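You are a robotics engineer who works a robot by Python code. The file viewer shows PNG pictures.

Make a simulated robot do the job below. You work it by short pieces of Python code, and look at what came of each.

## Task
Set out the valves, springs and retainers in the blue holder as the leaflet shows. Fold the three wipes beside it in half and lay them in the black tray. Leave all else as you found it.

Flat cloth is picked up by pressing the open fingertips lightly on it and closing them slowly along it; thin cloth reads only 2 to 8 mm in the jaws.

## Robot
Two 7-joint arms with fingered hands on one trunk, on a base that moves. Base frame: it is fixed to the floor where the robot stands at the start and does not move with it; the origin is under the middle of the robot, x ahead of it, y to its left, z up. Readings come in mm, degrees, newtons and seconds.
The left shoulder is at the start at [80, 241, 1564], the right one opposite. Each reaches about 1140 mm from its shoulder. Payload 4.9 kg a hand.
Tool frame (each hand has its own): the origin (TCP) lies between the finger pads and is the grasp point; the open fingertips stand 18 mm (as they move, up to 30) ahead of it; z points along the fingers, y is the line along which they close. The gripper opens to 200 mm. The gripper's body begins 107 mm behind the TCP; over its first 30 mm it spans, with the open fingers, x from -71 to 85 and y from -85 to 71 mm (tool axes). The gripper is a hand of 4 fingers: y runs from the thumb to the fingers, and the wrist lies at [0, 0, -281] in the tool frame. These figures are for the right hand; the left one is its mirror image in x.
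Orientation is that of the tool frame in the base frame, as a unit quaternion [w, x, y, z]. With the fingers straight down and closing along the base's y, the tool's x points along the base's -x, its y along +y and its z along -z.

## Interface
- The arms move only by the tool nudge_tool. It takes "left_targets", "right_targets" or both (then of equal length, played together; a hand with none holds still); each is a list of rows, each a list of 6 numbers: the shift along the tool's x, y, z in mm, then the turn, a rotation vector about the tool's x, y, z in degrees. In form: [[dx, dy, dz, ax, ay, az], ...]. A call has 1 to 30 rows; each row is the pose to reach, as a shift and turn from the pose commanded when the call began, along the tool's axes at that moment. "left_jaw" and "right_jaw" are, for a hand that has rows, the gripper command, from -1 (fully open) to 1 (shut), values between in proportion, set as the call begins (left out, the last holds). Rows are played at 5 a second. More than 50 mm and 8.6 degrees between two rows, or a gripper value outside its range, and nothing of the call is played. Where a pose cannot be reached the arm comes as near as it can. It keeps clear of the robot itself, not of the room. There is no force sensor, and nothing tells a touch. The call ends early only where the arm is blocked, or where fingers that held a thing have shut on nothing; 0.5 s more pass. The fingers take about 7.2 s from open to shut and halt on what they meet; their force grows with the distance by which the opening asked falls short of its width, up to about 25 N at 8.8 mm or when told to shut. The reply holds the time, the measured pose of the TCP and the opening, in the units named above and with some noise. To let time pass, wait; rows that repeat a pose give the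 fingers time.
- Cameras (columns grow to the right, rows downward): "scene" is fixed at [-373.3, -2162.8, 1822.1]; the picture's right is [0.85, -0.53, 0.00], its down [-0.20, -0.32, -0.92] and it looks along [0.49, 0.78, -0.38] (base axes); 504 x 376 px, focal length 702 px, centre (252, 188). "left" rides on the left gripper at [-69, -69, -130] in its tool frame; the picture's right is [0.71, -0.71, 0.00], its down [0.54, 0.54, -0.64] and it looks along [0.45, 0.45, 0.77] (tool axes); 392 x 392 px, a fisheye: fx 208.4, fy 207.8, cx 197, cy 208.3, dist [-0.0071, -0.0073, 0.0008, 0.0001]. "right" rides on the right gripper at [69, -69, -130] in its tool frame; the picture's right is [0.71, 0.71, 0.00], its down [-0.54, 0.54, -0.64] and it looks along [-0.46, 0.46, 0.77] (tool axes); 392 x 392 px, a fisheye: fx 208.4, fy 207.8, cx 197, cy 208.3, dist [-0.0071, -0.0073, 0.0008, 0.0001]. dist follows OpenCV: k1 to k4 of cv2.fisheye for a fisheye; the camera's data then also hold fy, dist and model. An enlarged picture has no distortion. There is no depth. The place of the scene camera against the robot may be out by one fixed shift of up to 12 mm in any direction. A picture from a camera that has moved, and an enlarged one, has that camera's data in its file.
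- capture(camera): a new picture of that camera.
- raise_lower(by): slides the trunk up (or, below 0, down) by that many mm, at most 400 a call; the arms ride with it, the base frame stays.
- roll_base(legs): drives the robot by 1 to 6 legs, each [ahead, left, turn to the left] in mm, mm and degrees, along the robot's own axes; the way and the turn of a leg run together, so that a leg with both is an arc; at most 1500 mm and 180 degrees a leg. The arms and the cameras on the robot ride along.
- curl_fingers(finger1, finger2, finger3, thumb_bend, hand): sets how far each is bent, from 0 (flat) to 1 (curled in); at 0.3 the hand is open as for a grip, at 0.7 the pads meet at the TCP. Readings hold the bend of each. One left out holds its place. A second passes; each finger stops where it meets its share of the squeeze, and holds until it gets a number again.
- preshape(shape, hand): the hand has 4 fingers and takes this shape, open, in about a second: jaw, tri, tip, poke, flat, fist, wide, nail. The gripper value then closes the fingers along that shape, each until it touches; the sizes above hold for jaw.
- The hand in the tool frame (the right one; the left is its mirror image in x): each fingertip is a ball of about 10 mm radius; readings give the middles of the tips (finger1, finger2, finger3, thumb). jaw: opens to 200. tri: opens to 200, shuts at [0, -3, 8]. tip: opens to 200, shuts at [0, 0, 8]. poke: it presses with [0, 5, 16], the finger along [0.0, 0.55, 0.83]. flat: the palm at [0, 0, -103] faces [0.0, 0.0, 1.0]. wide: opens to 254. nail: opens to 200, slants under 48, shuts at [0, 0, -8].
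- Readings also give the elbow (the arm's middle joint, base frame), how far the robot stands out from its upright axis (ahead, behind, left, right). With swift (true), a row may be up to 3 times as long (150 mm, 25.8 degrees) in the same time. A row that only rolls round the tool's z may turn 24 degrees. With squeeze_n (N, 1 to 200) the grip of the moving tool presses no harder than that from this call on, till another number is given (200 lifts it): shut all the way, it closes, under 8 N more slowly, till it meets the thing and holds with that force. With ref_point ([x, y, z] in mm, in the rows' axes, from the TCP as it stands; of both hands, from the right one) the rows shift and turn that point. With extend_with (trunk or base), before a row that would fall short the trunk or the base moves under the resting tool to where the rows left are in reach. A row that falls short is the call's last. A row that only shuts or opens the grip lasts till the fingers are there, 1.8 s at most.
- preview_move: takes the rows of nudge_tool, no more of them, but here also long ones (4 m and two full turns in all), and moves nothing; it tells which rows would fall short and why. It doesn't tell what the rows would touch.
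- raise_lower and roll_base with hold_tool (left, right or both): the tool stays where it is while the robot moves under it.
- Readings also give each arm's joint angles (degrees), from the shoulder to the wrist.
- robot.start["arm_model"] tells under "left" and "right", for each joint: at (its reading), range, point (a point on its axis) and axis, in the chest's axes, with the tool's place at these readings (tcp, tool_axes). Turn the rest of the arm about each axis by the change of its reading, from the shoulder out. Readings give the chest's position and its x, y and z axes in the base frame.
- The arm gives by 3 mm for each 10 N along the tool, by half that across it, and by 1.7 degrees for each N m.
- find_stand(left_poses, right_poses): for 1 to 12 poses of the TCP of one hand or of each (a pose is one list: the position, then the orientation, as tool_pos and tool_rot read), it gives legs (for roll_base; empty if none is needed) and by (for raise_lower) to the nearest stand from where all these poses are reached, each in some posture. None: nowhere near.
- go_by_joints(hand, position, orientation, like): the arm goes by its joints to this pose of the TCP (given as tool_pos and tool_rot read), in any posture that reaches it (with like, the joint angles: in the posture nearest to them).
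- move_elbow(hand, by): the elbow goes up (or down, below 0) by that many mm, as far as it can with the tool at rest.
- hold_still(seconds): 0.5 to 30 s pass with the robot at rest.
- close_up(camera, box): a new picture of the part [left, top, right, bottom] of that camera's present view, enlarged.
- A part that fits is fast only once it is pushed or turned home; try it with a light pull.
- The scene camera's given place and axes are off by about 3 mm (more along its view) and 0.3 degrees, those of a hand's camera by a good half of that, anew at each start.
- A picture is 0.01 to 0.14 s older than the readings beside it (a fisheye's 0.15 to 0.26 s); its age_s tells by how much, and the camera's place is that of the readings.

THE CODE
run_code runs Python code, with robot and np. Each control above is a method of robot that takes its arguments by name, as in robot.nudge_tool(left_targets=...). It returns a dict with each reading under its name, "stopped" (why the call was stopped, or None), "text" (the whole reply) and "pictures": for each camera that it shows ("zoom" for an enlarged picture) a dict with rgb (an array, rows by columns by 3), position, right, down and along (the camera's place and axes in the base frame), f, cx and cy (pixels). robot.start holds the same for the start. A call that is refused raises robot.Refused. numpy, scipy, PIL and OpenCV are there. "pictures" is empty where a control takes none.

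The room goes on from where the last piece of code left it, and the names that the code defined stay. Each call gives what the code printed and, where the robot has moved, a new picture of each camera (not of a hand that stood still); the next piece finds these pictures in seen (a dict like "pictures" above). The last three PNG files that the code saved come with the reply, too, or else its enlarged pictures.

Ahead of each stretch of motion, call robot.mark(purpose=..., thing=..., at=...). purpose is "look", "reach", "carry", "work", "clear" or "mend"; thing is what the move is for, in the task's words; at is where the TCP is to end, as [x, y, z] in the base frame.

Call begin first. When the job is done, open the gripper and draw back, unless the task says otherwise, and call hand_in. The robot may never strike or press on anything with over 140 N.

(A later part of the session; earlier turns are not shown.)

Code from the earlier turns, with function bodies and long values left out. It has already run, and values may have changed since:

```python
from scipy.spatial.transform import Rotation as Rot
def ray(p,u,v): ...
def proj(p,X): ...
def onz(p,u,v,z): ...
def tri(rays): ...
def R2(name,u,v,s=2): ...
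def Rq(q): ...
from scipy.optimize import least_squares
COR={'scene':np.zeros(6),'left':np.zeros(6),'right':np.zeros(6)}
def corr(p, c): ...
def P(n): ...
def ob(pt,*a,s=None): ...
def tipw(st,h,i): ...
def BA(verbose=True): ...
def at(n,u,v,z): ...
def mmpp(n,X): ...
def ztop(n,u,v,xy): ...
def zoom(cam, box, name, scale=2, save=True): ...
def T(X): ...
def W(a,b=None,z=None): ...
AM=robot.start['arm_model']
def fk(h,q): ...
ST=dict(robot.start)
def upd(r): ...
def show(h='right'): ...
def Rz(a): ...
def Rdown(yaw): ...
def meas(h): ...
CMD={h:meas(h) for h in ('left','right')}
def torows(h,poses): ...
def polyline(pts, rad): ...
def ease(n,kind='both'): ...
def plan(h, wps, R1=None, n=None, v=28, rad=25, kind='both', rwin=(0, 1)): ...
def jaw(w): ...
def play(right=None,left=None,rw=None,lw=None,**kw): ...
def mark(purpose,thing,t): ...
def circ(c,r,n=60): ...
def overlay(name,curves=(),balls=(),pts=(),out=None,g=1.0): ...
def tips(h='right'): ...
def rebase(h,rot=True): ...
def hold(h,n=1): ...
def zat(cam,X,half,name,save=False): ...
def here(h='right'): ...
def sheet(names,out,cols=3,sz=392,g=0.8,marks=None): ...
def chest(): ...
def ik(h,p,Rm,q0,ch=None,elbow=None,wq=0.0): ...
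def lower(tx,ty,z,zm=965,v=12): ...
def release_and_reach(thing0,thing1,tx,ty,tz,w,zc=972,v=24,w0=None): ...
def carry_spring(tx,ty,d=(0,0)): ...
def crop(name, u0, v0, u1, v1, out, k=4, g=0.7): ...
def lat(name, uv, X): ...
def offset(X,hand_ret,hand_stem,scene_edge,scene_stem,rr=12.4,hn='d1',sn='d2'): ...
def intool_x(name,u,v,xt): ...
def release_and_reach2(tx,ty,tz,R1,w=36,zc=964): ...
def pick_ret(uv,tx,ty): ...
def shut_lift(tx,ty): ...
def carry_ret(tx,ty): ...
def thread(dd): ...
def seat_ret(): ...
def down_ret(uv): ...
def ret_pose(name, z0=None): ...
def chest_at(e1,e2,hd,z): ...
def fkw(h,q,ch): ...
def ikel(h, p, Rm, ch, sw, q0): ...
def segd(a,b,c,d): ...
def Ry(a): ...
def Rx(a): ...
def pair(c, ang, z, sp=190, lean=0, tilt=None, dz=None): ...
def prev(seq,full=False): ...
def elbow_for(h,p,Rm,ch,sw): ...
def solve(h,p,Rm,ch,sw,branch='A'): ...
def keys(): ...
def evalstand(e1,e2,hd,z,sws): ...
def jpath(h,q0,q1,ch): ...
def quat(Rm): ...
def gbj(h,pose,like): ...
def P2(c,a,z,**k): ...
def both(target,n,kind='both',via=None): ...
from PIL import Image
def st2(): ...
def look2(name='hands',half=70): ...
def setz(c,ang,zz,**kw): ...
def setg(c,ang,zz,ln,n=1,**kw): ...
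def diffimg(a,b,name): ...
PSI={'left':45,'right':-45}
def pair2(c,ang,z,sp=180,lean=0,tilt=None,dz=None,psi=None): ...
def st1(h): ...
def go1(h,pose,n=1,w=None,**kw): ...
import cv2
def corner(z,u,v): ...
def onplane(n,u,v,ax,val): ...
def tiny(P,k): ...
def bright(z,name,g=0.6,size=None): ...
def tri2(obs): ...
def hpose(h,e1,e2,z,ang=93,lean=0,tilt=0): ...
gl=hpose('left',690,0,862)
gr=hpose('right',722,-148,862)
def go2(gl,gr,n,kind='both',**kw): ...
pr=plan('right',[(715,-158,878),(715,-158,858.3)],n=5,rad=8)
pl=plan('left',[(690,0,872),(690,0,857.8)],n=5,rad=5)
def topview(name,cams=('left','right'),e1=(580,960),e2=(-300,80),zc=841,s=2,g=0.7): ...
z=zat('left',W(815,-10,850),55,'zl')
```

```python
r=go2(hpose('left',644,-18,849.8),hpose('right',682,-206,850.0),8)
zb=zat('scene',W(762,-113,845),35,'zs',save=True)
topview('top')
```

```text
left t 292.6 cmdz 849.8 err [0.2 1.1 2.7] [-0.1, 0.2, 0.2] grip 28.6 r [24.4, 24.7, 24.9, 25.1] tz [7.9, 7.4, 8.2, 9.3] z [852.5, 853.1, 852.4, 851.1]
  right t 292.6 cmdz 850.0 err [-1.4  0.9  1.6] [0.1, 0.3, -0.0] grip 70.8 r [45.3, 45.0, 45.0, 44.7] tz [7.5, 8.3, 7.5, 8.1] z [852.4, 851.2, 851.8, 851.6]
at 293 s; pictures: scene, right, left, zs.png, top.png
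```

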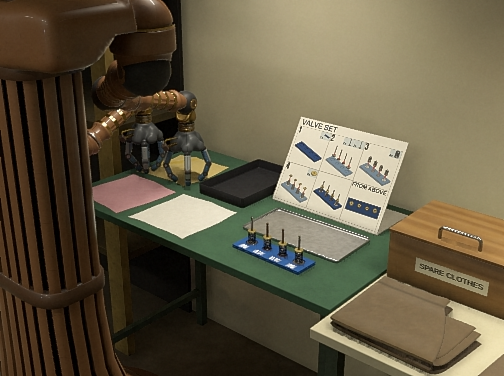

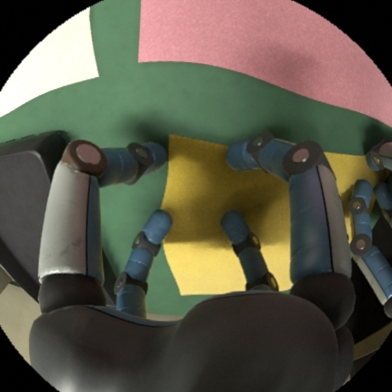

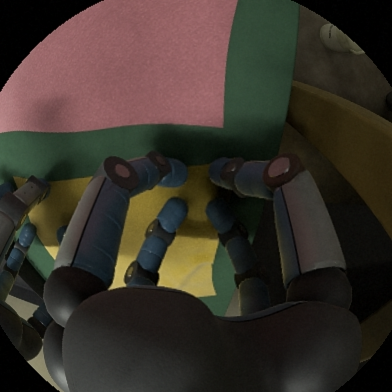

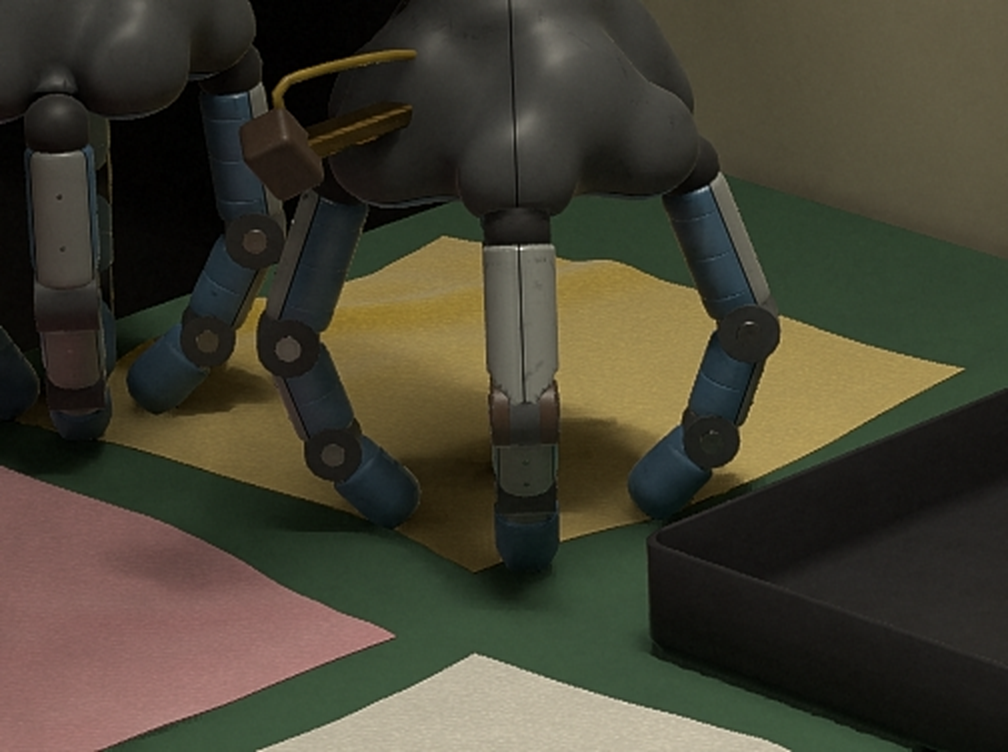

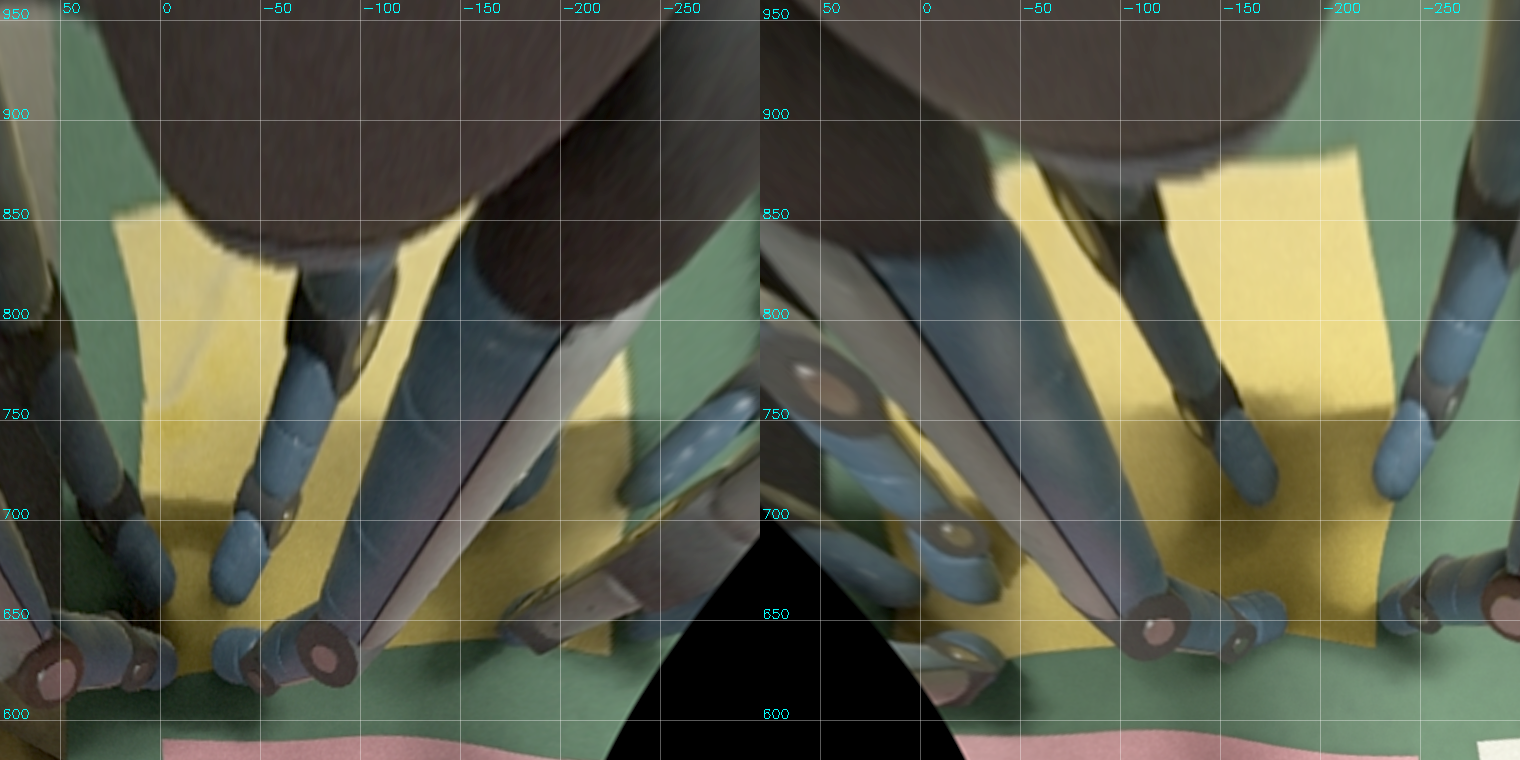

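```python
def mid_pose(ML,MR,off,z,inset=40,lean=0,r=42):
    # hand axes on the line through the edge midpoints, shifted by off toward the far side; z = middle height of the lower tips
    ML=np.array(ML,float); MR=np.array(MR,float); u=(ML-MR)/np.linalg.norm(ML-MR); a=np.array([u[1],-u[0]]); ang=np.degrees(np.arctan2(u[1],u[0]))
    zc=z+r*0.7071*abs(np.sin(np.radians(lean)))
    ins=inset if np.ndim(inset) else (inset,inset); of=off if np.ndim(off) else (off,off)
    cl=ML-u*ins[0]+a*of[0]; cr=MR+u*ins[1]+a*of[1]
    return {'left':hpose('left',cl[0],cl[1],zc,ang,lean),'right':hpose('right',cr[0],cr[1],zc,ang,lean)}
ML,MR=(733,9),(761,-236)
g=mid_pose(ML,MR,12,880,lean=-4)
print(prev([g,mid_pose(ML,MR,12,850,lean=-4),mid_pose(ML,MR,-28,850,lean=-4)]))
mark('reach','yellow wipe',(759,-112,888))
ps={h:plan(h,[T(CMD[h][0]+np.array([0,0,26.])),T(g[h][0])],g[h][1],n=8,rad=18) for h in g}
r=play(left=ps['left'],right=ps['right'],lw=64,rw=64)
topview('top')
zb=zat('scene',W(762,-113,845),37,'zs',save=True)
```

```text
right hand would fall short: row 2 (row 2: the arm is stretched; short by 29.0 mm and 0.0 degrees; another posture of the arm reaches the last pose; with extend_with the robot looks for a place from which the rows are in reach)
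right t 295.4 T [ 770.2 -194.9  889.1] err [ 1.3 -0.1 -1. ] rot err [0.06, 0.68, -0.01] grip 64.3
left t 295.4 T [750.4 -29.5 890.3] err [ 0.3 -0.2  0.2] rot err [-0.01, -0.17, -0.11] grip 64.4
at 295 s; pictures: scene, right, left, top.png, zs.png
```

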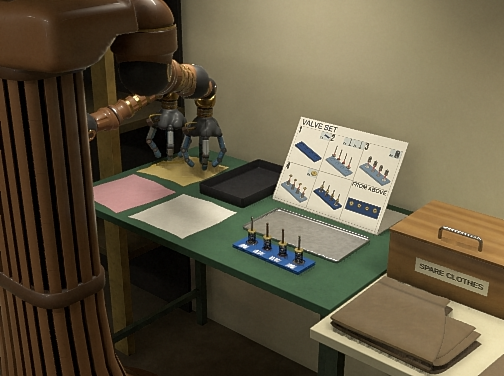

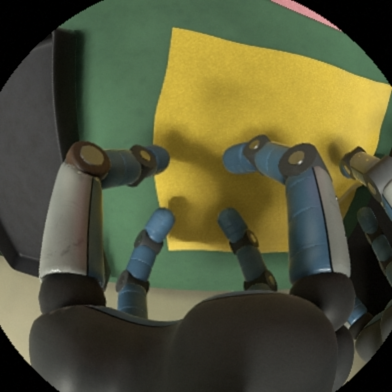

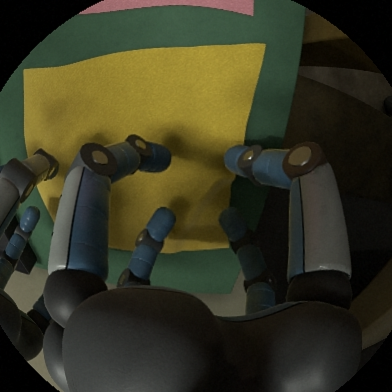

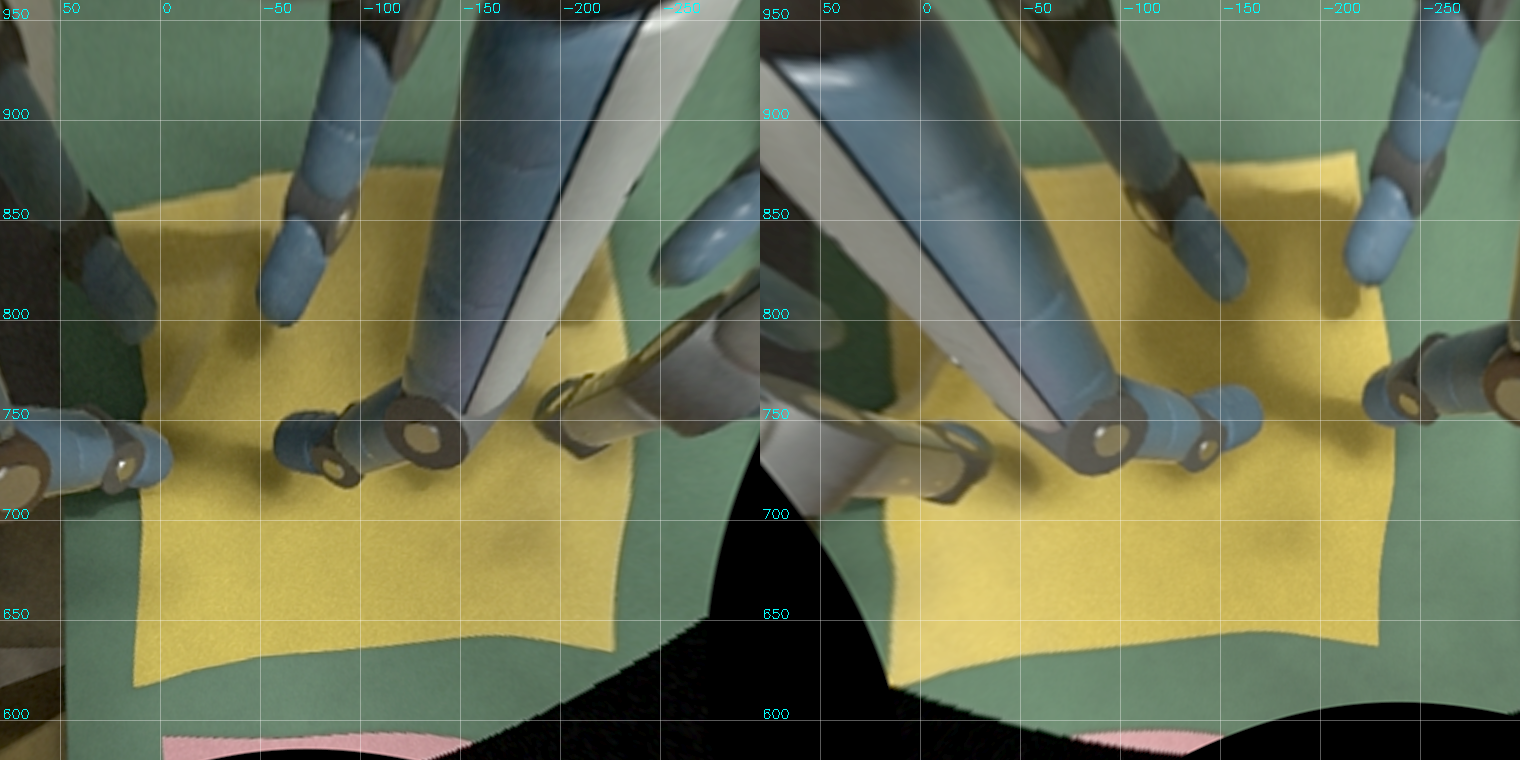

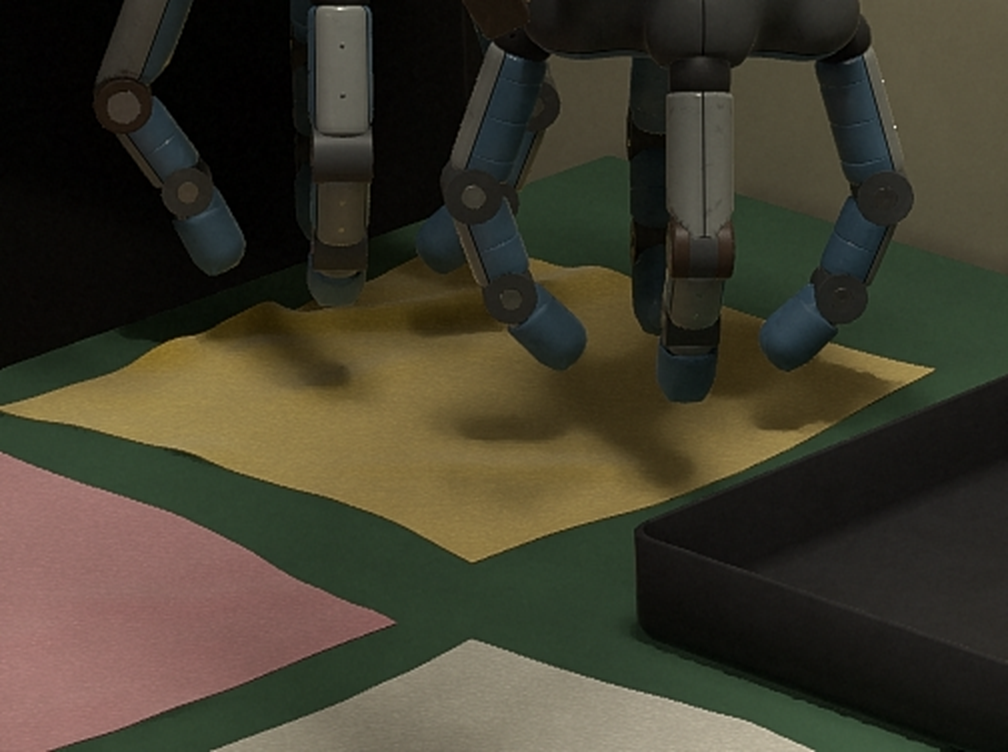

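```python
r=upd(robot.raise_lower(by=-45,hold_tool='both'))
for h in ('left','right'): print(h,T(meas(h)[0]-CMD[h][0])); rebase(h)
ML,MR=(735,8),(760,-235)
g1=mid_pose(ML,MR,13,850.2,lean=-4); g2=mid_pose(ML,MR,(-17,-27),850.2,lean=-4)
t=prev([g1,g2]); print(t)
if 'every row' in t:
    r=go2(g1['left'],g1['right'],4)
    mark('work','yellow wipe',(725,-115,860))
    r=go2(g2['left'],g2['right'],10)
    topview('top')
    zb=zat('scene',W(762,-113,845),37,'zs',save=True)
```

```text
left [0.  0.2 0.5]
right [ 3.  -1.8 -0.7]
right hand would fall short: row 1 (row 1: the arm is stretched; short by 9.0 mm and 0.0 degrees; another posture of the arm reaches the last pose; with extend_with the robot looks for a place from which the rows are in reach)
at 296 s; pictures: scene
```

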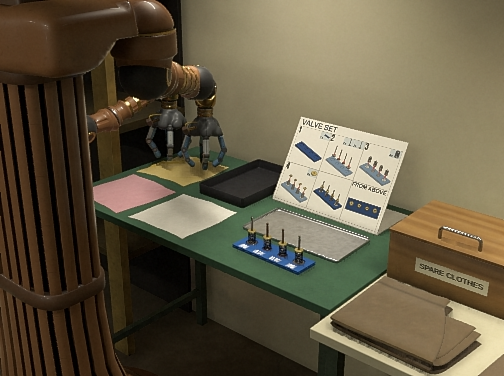

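```python
g1=mid_pose(ML,MR,-13,850.2,lean=4); g2=mid_pose(ML,MR,(17,27),850.2,lean=4)
t=prev([g1,g2]); print(t)
if 'every row' in t:
    mark('reach','yellow wipe',(735,-115,860))
    ps={h:plan(h,[T(g1[h][0]+np.array([0,0,14.])),T(g1[h][0])],g1[h][1],n=6,rad=8,rwin=(0,0.7)) for h in g1}
    r=play(left=ps['left'],right=ps['right']); st1('left'); st1('right')
    mark('work','yellow wipe',(770,-112,860))
    r=go2(g2['left'],g2['right'],10)
    topview('top')
    zb=zat('scene',W(762,-113,845),37,'zs',save=True)
```

```text
right hand would fall short: row 1, 2 (row 1: joint 4 at its end (1 is at the shoulder); short by 41.0 mm and 8.0 degrees; another posture of the arm reaches the last pose; with extend_with the robot looks for a place from which the rows are in reach)
at 296 s; pictures: scene
```

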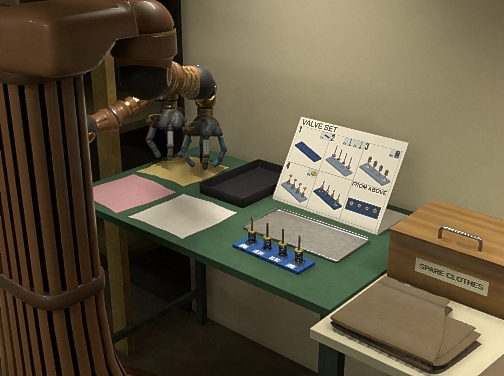

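```python
show('right'); show('left')
print(AM['right']['range'],AM['left']['range'])
for tgt in (mid_pose(ML,MR,-13,880,lean=-4),mid_pose(ML,MR,-13,880,lean=4),mid_pose(ML,MR,-13,865,lean=0),g1):
    print(prev([tgt]))
```

```text
t 296.4 right T [ 771.9 -196.6  889.4] W [796.3, 20.3, 889.4] q [-0.033, 0.2, 0.979, -0.022] grip 64.3 joints [-35.4, 73.8, 90.5, -0.1, -88.3, -77.4, -15.9]
   tips [[41.6, 0.1, 7.8], [0.3, 41.0, 7.5], [-41.7, 0.2, 7.2], [-0.2, -40.9, 7.6]] [0.57, 0.57, 0.57, 0.57] elbowT [ 490.6 -463.6 1289. ] chest [  43.5 -435.3 1413.6]
t 296.4 left T [750.1 -29.1 890.6] W [729.8, 175.6, 890.6] q [-0.005, 0.833, 0.553, -0.033] grip 64.4 joints [40.3, 37.7, -41.7, 80.5, 26.1, -112.1, -35.1]
   tips [[-41.6, 0.1, 8.2], [0.2, 41.8, 8.1], [41.8, 0.4, 8.1], [-0.5, -42.4, 7.7]] [0.57, 0.57, 0.57, 0.57] elbowT [ 358.9  -24.3 1079. ] chest [  43.5 -435.3 1413.6]
[[-107.0, 107.0], [-66.0, 124.0], [-147.0, 147.0], [2.0, 147.0], [-164.0, 164.0], [-115.0, 115.0], [-172.0, 172.0]] [[-107.0, 107.0], [-66.0, 124.0], [-147.0, 147.0], [2.0, 147.0], [-164.0, 164.0], [-115.0, 115.0], [-172.0, 172.0]]
right hand would fall short: row 1 (row 1: joint 4 at its end (1 is at the shoulder); short by 27.0 mm and 1.0 degrees; another posture of the arm reaches the last pose; with extend_with the robot looks for a place from which the rows are in reach)
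right hand would fall short: row 1 (row 1: joint 4 at its end (1 is at the shoulder); short by 29.0 mm and 8.0 degrees; another posture of the arm reaches the last pose; with extend_with the robot looks for a place from which the rows are in reach)
right hand would fall short: row 1 (row 1: joint 4 at its end (1 is at the shoulder); short by 32.0 mm and 4.0 degrees; another posture of the arm reaches the last pose; with extend_with the robot looks for a place from which the rows are in reach)
right hand would fall short: row 1 (row 1: joint 4 at its end (1 is at the shoulder); short by 41.0 mm and 8.0 degrees; another posture of the arm reaches the last pose; with extend_with the robot looks for a place from which the rows are in reach)
at 296 s; pictures: scene
```

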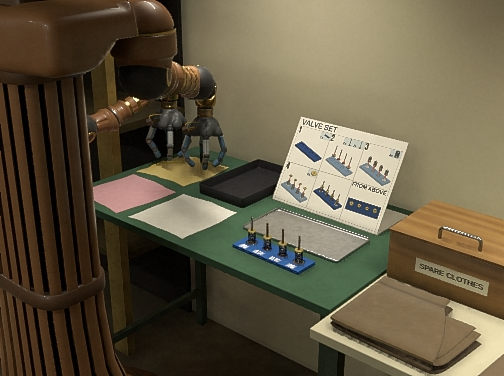

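```python
g0=mid_pose(ML,MR,-13,878,lean=4)
ch=chest(); q0=np.array(ST['right_joint angles'],float)
def ik_near(h,pose,qs,w=0.05):
    def f(q):
        pp,RR,o=fkw(h,q,ch); return np.r_[pp-pose[0],5*np.degrees(Rot.from_matrix(RR@pose[1].T).as_rotvec()),w*(q-qs)]
    return least_squares(f,np.array(qs,float)).x
q1=ik_near('right',g0['right'],np.array([-54,72,92,38,-80,-75,-30.]))
print(q1.round(1))
path=[]
for s in np.linspace(0,1,7):
    pp,RR,o=fkw('right',q0+(q1-q0)*s,ch); path.append(T(pp)); print(T(pp),np.degrees(np.arccos(-RR[2,2])).round(1))
path=np.array(path)
if path[:,2].min()>872 and path[:,1].max()<-180:
    mark('mend','yellow wipe',T(g0['right'][0]))
    gbj('right',g0['right'],q1)
    g1=mid_pose(ML,MR,-13,850.2,lean=4); g2=mid_pose(ML,MR,(17,27),850.2,lean=4)
    print(prev([g1,g2]))
```

```text
[-65.2  71.9  93.   54.1 -76.7 -72.9 -41.5]
[ 769.9 -193.5  890.3] 4.4
[ 770.8 -185.6  884. ] 3.8
[ 769.3 -181.   879.7] 2.9
[ 765.7 -179.7  877.8] 1.6
code135:11: RuntimeWarning: invalid value encountered in arccos
  pp,RR,o=fkw('right',q0+(q1-q0)*s,ch); path.append(T(pp)); print(T(pp),np.degrees(np.arccos(-RR[2,2])).round(1))
[ 759.9 -181.8  878.4] nan
[ 752.2 -187.5  881.8] 1.8
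[ 742.4 -196.6  888. ] 4.0
at 296 s; pictures: none, as the robot has not moved
```

```python
g0=mid_pose(ML,MR,-8,880,lean=4,inset=(40,26))
q1=ik_near('right',g0['right'],np.array([-54,72,92,38,-80,-75,-30.]))
path=np.array([T(fkw('right',q0+(q1-q0)*s,ch)[0]) for s in np.linspace(0,1,7)]); print(path.round(0))
if path[:,2].min()>875 and path[:,1].max()<-185:
    mark('mend','yellow wipe',T(g0['right'][0]))
    gbj('right',g0['right'],q1)
    g1=mid_pose(ML,MR,-13,850.2,lean=4); g2=mid_pose(ML,MR,(17,27),850.2,lean=4)
    print(prev([g1,g2]))
```

```text
[[ 770. -193.  890.]
 [ 772. -188.  884.]
 [ 772. -185.  880.]
 [ 770. -186.  878.]
 [ 765. -191.  879.]
 [ 758. -199.  883.]
 [ 749. -210.  890.]]
t 299.7 right T [ 749.2 -211.1  890.5] W [778.4, 0.2, 890.5] q [0.028, 0.201, 0.979, 0.018] grip 64.3 joints [-64.9, 70.3, 89.2, 55.3, -73.3, -75.5, -42.5]
   tips [[41.6, 0.1, 7.8], [0.3, 41.0, 7.5], [-41.7, 0.2, 7.2], [-0.2, -40.9, 7.6]] [0.57, 0.57, 0.57, 0.57] elbowT [ 332.  -314.9 1261. ] chest [  42.9 -435.  1411.8]
every row is in reach
at 300 s; pictures: scene, right
```

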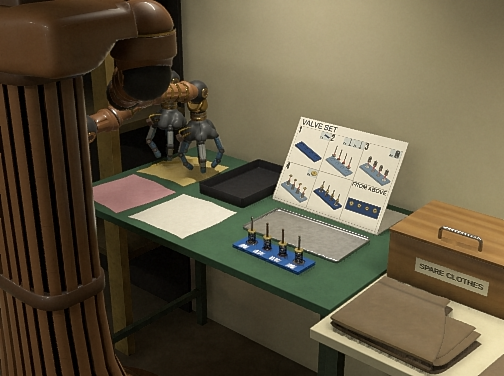

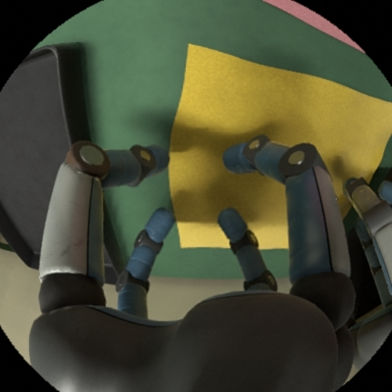

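```python
g1=mid_pose(ML,MR,-13,850.2,lean=5); g2=mid_pose(ML,MR,(18,25),850.2,lean=5,inset=(40,38))
mark('reach','yellow wipe',(735,-115,860))
ps={h:plan(h,[T(g1[h][0]+np.array([0,0,14.])),T(g1[h][0])],g1[h][1],n=6,rad=8,rwin=(0,0.7)) for h in g1}
r=play(left=ps['left'],right=ps['right']); st1('left'); st1('right')
mark('work','yellow wipe',(770,-112,860))
r=go2(g2['left'],g2['right'],10)
print(ST['right_joint angles'])
topview('top')
zb=zat('scene',W(762,-113,845),37,'zs',save=True)
```

```text
right t 301.3 T [ 742.3 -197.3  861.9] err [ 0.  -0.7  1.1] rot err [0.04, 0.16, 0.06] grip 64.3
left t 301.3 T [725.1 -33.6 862.1] err [-0.4 -0.4  1.3] rot err [-0.03, 0.63, 0.03] grip 64.7
  left t 301.3 cmdz 852.8 err [-0.4 -0.4  1.3] [0.6, -0.3, -0.0] grip 64.7 r [41.6, 41.8, 41.8, 42.4] tz [8.2, 8.1, 8.1, 7.7] z [851.6, 856.2, 856.4, 852.2]
  right t 301.3 cmdz 852.8 err [ 0.  -0.7  1.1] [0.0, 0.2, -0.1] grip 64.3 r [41.1, 41.0, 41.7, 40.9] tz [7.8, 7.5, 7.2, 7.6] z [851.7, 856.9, 857.2, 851.8]
  left t 303.7 cmdz 852.8 err [-1.1 -0.1  1.4] [0.4, -0.1, -0.2] grip 64.9 r [41.6, 41.8, 41.8, 42.4] tz [8.2, 8.1, 8.1, 7.7] z [851.6, 856.5, 856.6, 852.1]
  right t 303.7 cmdz 852.8 err [-0.6  0.1  1.3] [0.2, 0.5, -0.2] grip 63.1 r [41.3, 41.0, 41.7, 42.2] tz [8.3, 7.5, 7.2, 7.9] z [851.6, 857.0, 857.2, 851.7]
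[-56.1, 69.0, 85.5, 38.4, -73.9, -71.6, -34.0]
at 304 s; pictures: scene, right, left, top.png, zs.png
```

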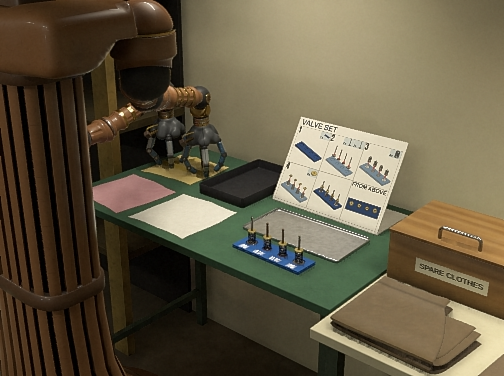

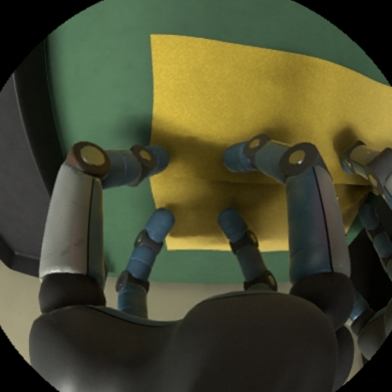

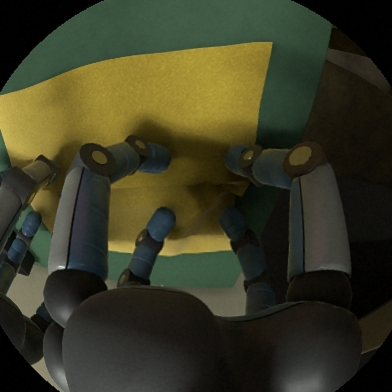

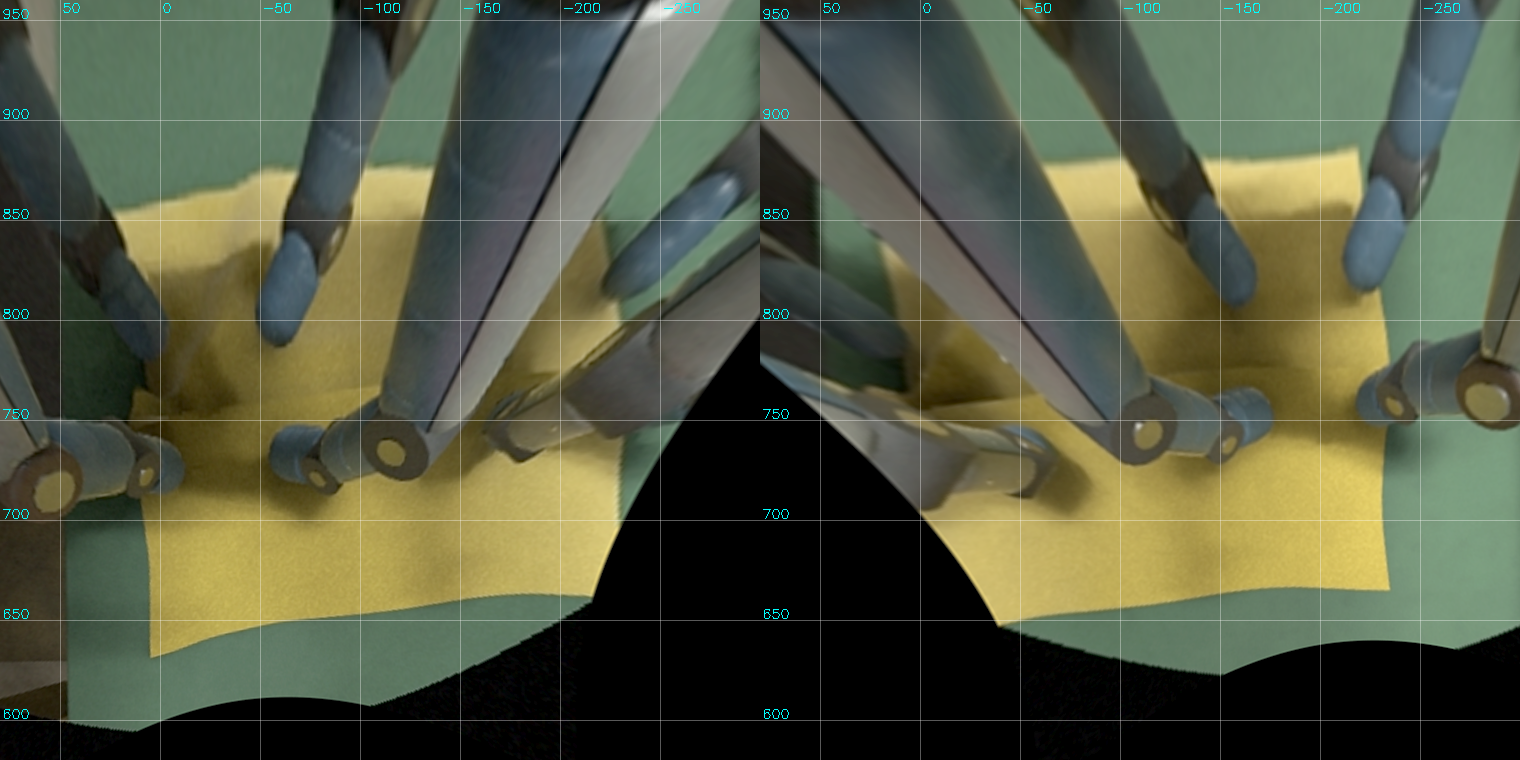

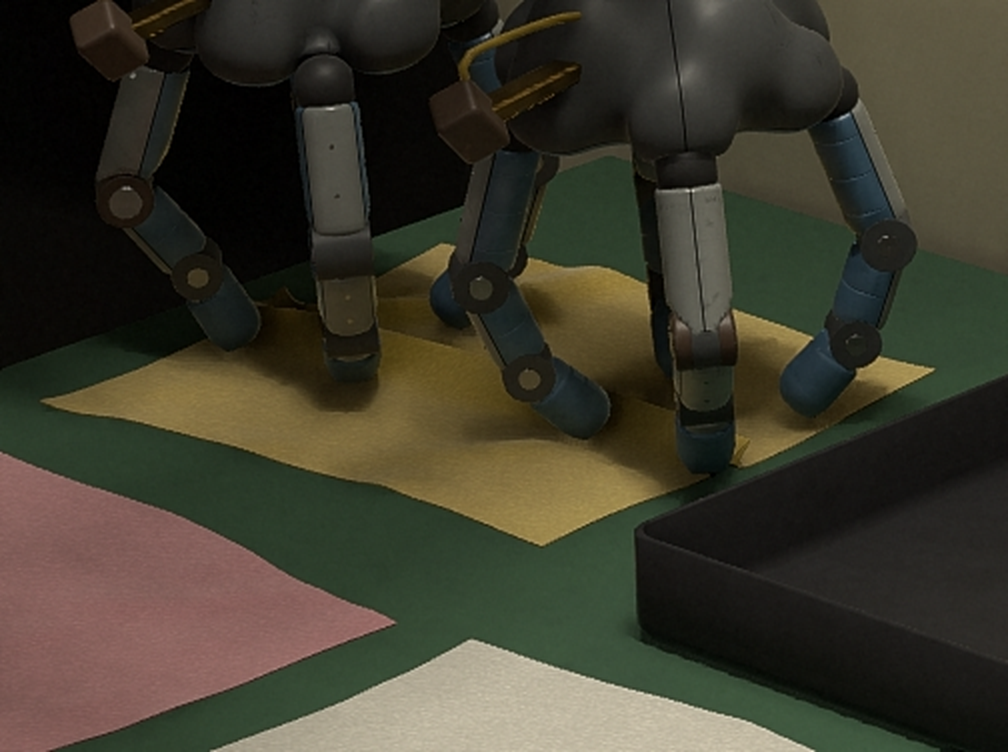

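```python
z=zat('scene',W(765,-232,850),16,'zs'); bright(z,'zs',0.7)
ims=[]
for cam,X in (('left',W(752,-20,850)),('right',W(770,-205,850))):
    z=zat(cam,X,55,'z'+cam); ims.append(np.array(Image.fromarray(np.clip((z['rgb']/255.)**0.55*255,0,255).astype(np.uint8)).resize((760,760),Image.LANCZOS)))
Image.fromarray(np.hstack(ims)).save('hands.png')
```

```text
at 304 s; pictures: zs.png, hands.png
```

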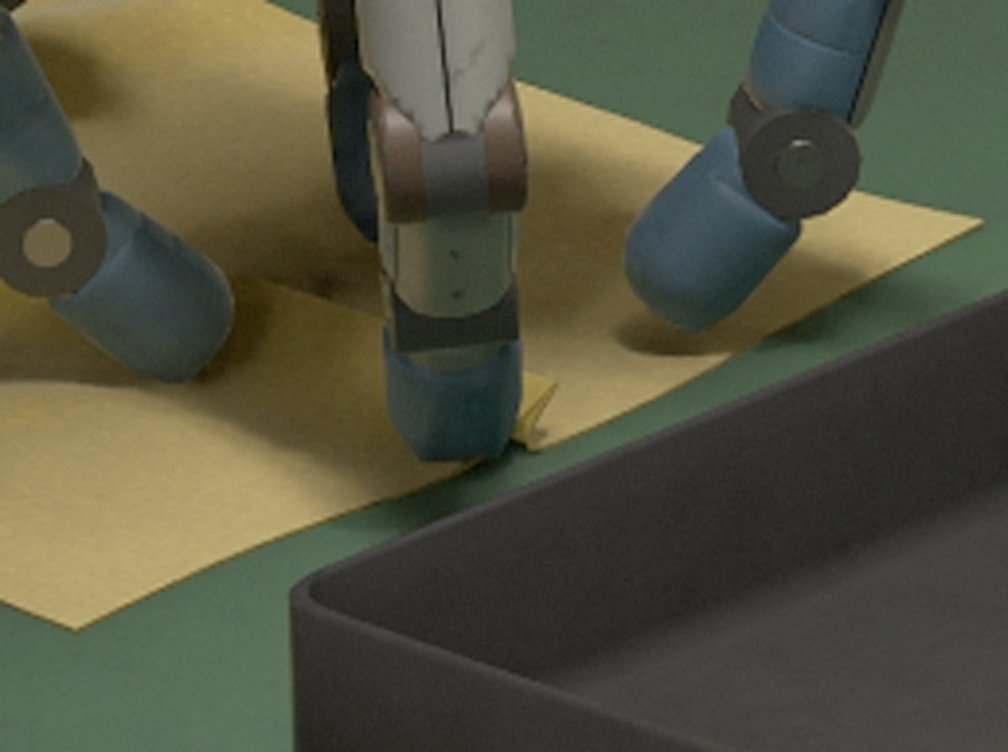

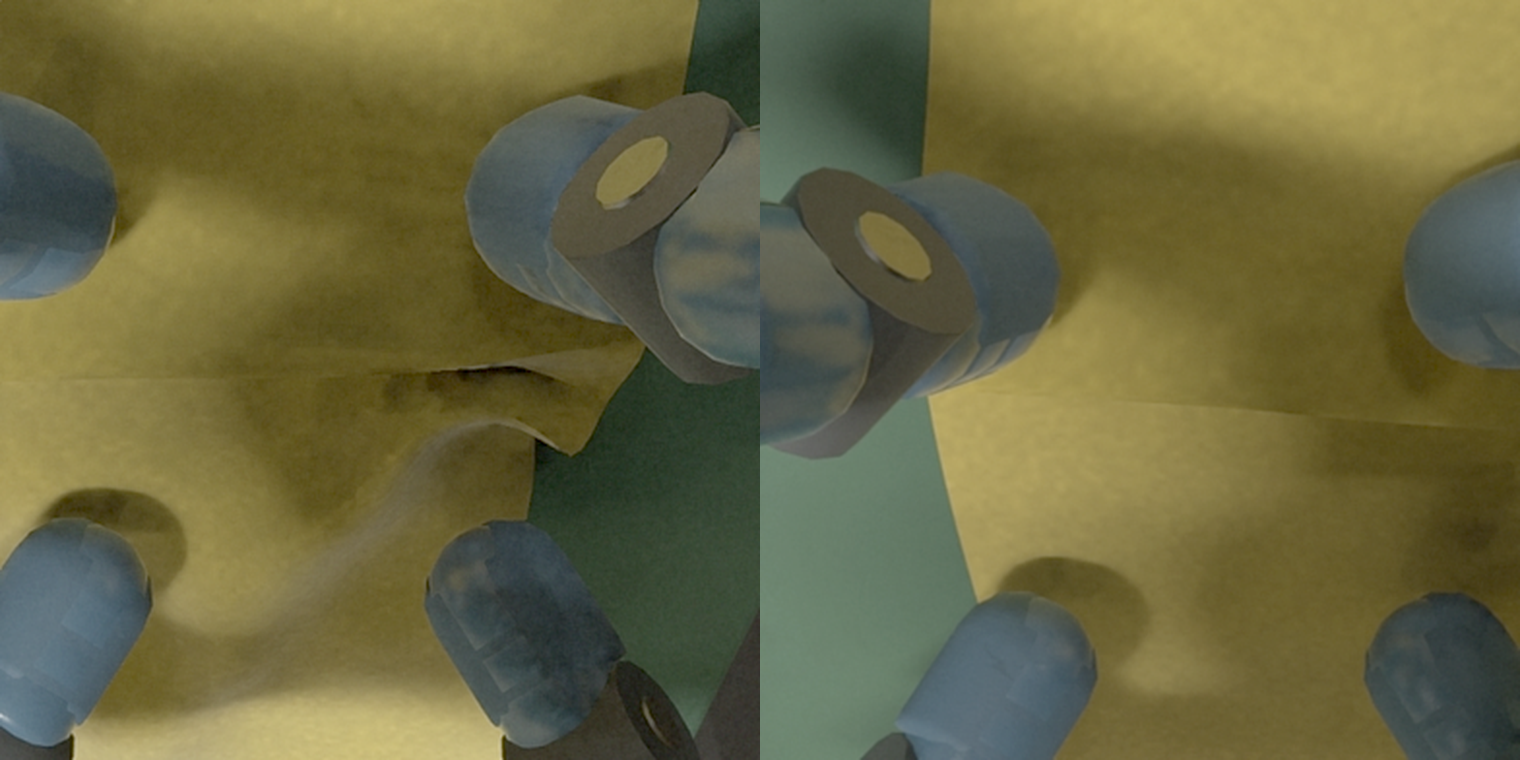

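```python
gl=hpose('left',756,-27,852.7,96); gr=hpose('right',778,-199,852.6,96)
r=go2(gl,gr,3)
gl=hpose('left',755,-18,852.5,96); gr=hpose('right',779,-209,852.4,96)
r=go2(gl,gr,8,lw=0,rw=0,squeeze_n=8)
for h in ('left','right'): print(ST[h+'_fingertips'])
def looks(Xs=None,half=55,g=0.55):
    ims=[]
    for h in ('left','right'):
        p,Rm=meas(h); z=zat(h,p+Rm@np.array([0,0,8]),half,'z'+h)
        ims.append(np.array(Image.fromarray(np.clip((z['rgb']/255.)**g*255,0,255).astype(np.uint8)).resize((760,760),Image.LANCZOS)))
    Image.fromarray(np.hstack(ims)).save('hands.png')
looks(); topview('top')
z=zat('scene',W(762,-113,845),37,'zs',save=True)
```

```text
left t 304.9 cmdz 852.7 err [ 0.2 -0.3  0.2] [0.4, 0.2, -0.2] grip 61.6 r [41.6, 41.8, 41.8, 41.1] tz [8.2, 8.1, 8.1, 8.6] z [852.6, 852.5, 852.9, 852.6]
  right t 304.9 cmdz 852.6 err [ 1.8  1.1 -0.5] [0.3, -0.1, 0.2] grip 62.7 r [40.9, 41.0, 40.8, 42.2] tz [8.5, 7.5, 7.4, 7.9] z [851.5, 852.4, 852.7, 852.4]
  left t 309.4 cmdz 852.5 err [ 0.3 -2.2  3. ] [-0.2, -0.1, 0.0] grip 0.0 r [10.9, 10.4, 10.7, 9.6] tz [9.1, 12.0, 9.0, 9.3] z [854.4, 851.5, 854.5, 854.2]
  right t 309.4 cmdz 852.4 err [0.5 1.  0.3] [0.2, -0.0, 0.1] grip 7.2 r [17.7, 6.6, 11.1, 9.7] tz [5.1, 8.2, 8.3, 6.4] z [855.6, 852.5, 852.4, 854.3]
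[[-10.9, 0.1, 9.1], [-0.6, 10.4, 12.0], [10.7, 0.1, 9.0], [0.0, -9.6, 9.3]]
[[17.7, 0.0, 5.1], [2.9, 5.9, 8.2], [-11.1, 0.5, 8.3], [-0.5, -9.7, 6.4]]
at 310 s; pictures: scene, right, left, hands.png, top.png, zs.png
```

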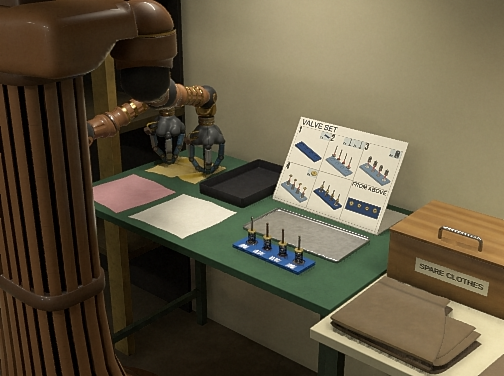

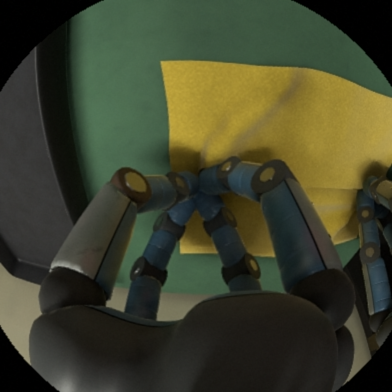

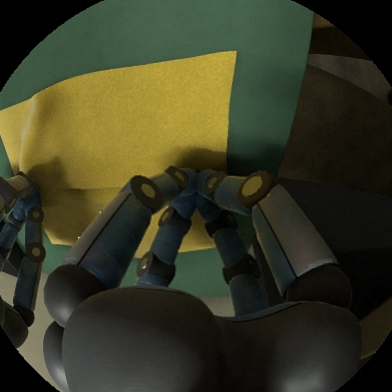

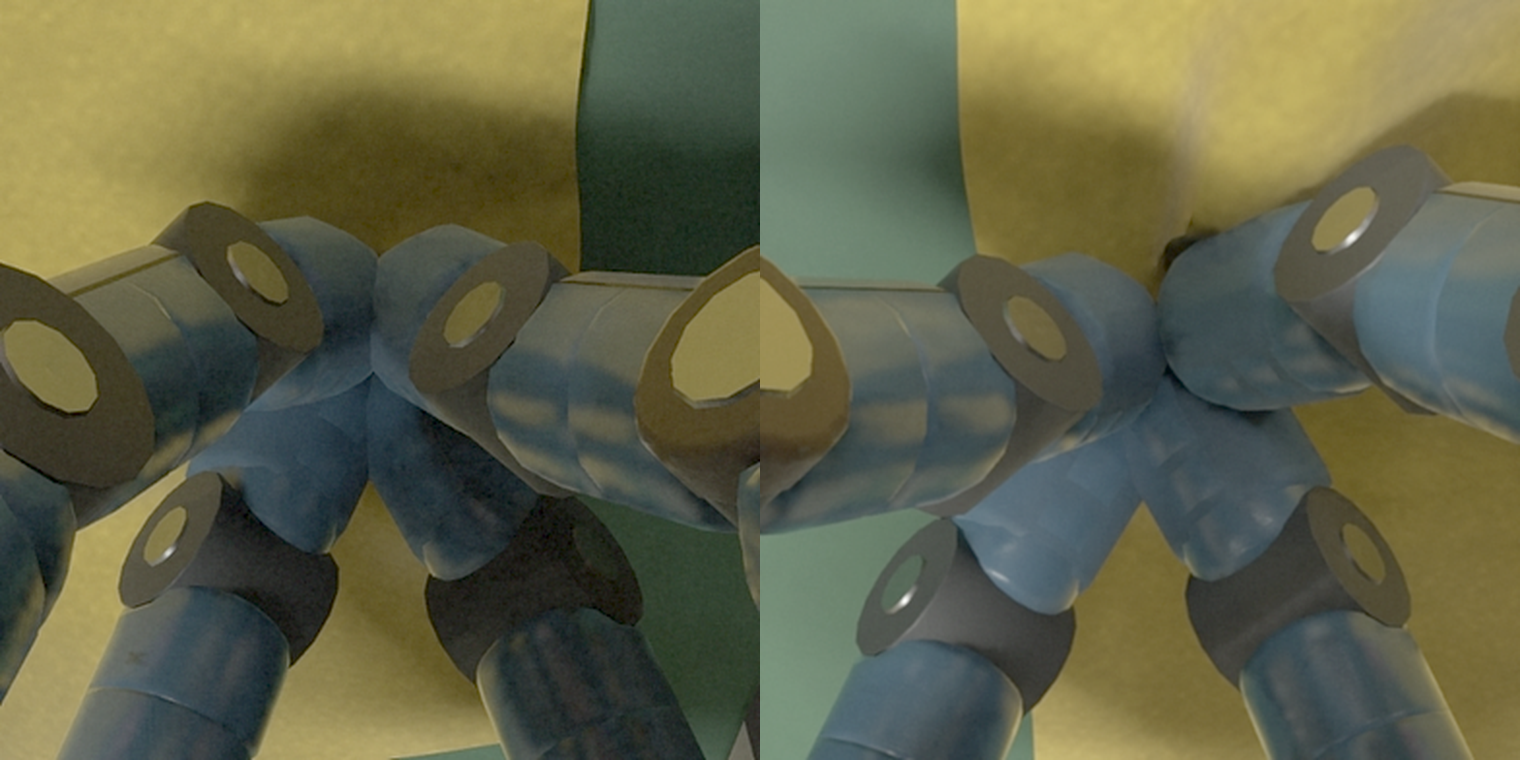

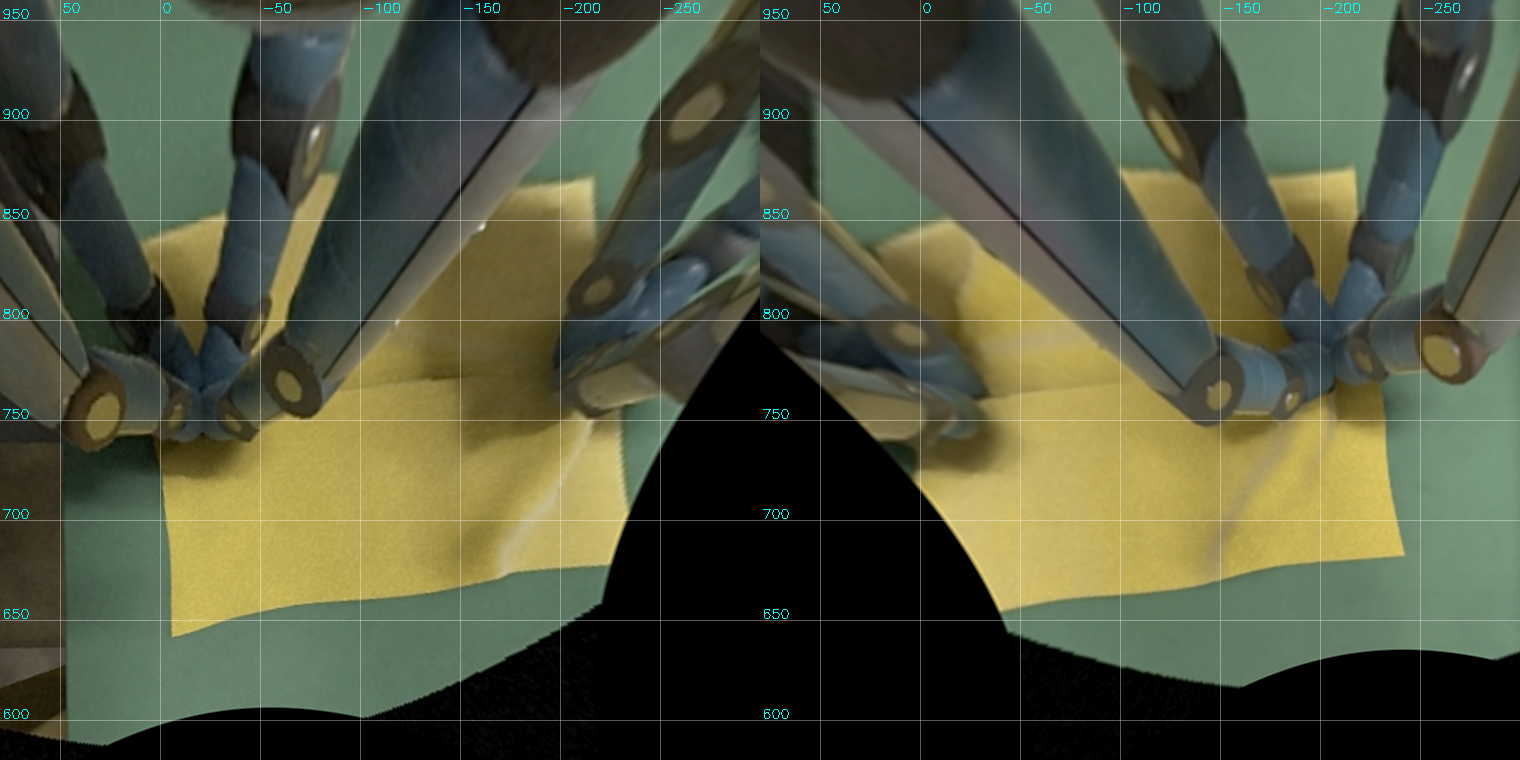

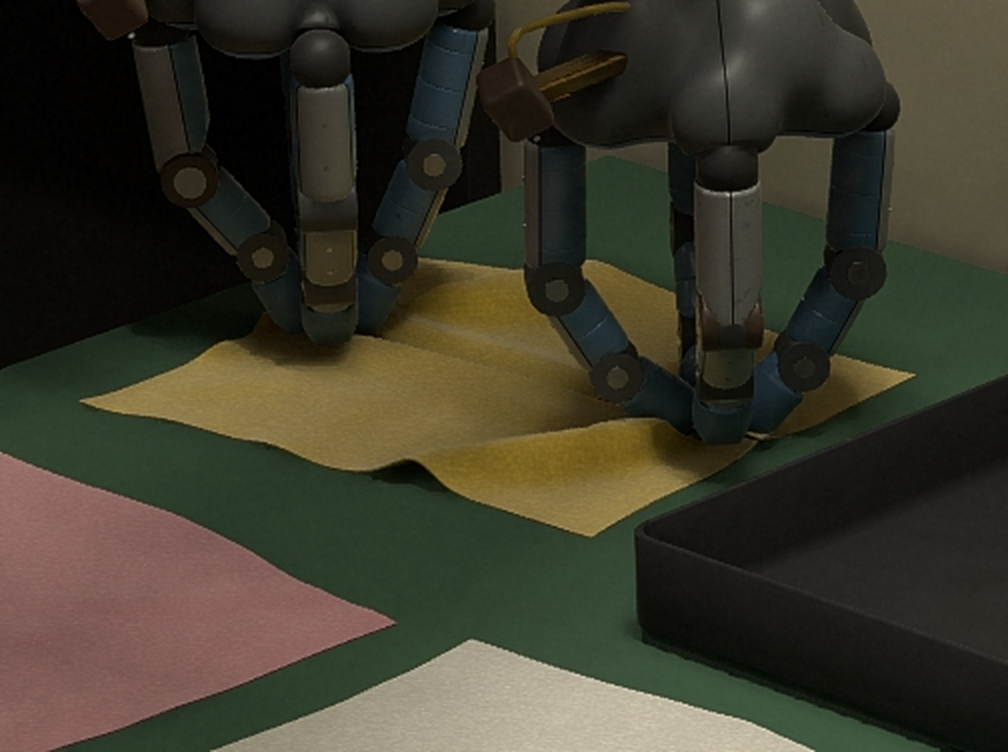

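```python
mark('carry','yellow wipe',(767,-113,876))
r=go2(hpose('left',755,-18,868,96),hpose('right',779,-209,868,96),4)
for h in ('left','right'): print(ST[h+'_fingertips'])
looks(); 
z=zat('scene',W(762,-113,845),37,'zs',save=True)
```

```text
STOPPED: stopped in row 4 (right hand): the held thing left the tool; the commanded pose is now the measured one
right t 311.0 T [ 780.  -208.7  875.7] err [ 1.   0.3 -0.3] rot err [-0.34, 0.07, -0.07] grip 0.0
left t 311.0 T [754.9 -18.  875.8] err [-0.1  0.  -0.2] rot err [0.13, 0.22, 0.15] grip 0.0
time_s: 311.0
left_tool_pos: [731.4, 187.6, 875.8]
left_tool_rot: [-0.002, 0.834, 0.551, -0.001]
left_grip_width: 0.0
left_shape: jaw
left_bend: [0.69, 0.67, 0.69, 0.7]
left_fingertips: [[-10.5, 0.4, 10.1], [-0.1, 10.1, 11.8], [10.7, 0.1, 9.0], [0.0, -10.5, 9.0]]
left_joint angles: [41.8, 35.8, -
  left t 311.0 cmdz 867.8 err [0. 0. 0.] [0.0, 0.0, 0.0] grip 0.0 r [10.5, 10.1, 10.7, 10.5] tz [10.1, 11.8, 9.0, 9.0] z [865.7, 864.0, 866.8, 866.8]
  right t 311.0 cmdz 867.7 err [0. 0. 0.] [0.0, 0.0, 0.0] grip 0.0 r [15.9, 8.6, 11.9, 8.7] tz [11.1, 12.1, 13.8, 11.6] z [864.6, 863.5, 861.9, 864.2]
[[-10.5, 0.4, 10.1], [-0.1, 10.1, 11.8], [10.7, 0.1, 9.0], [0.0, -10.5, 9.0]]
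[[15.9, 0.1, 11.1], [2.4, 8.3, 12.1], [-11.9, 0.3, 13.8], [0.6, -8.7, 11.6]]
at 312 s; pictures: scene, right, left, hands.png, zs.png
```

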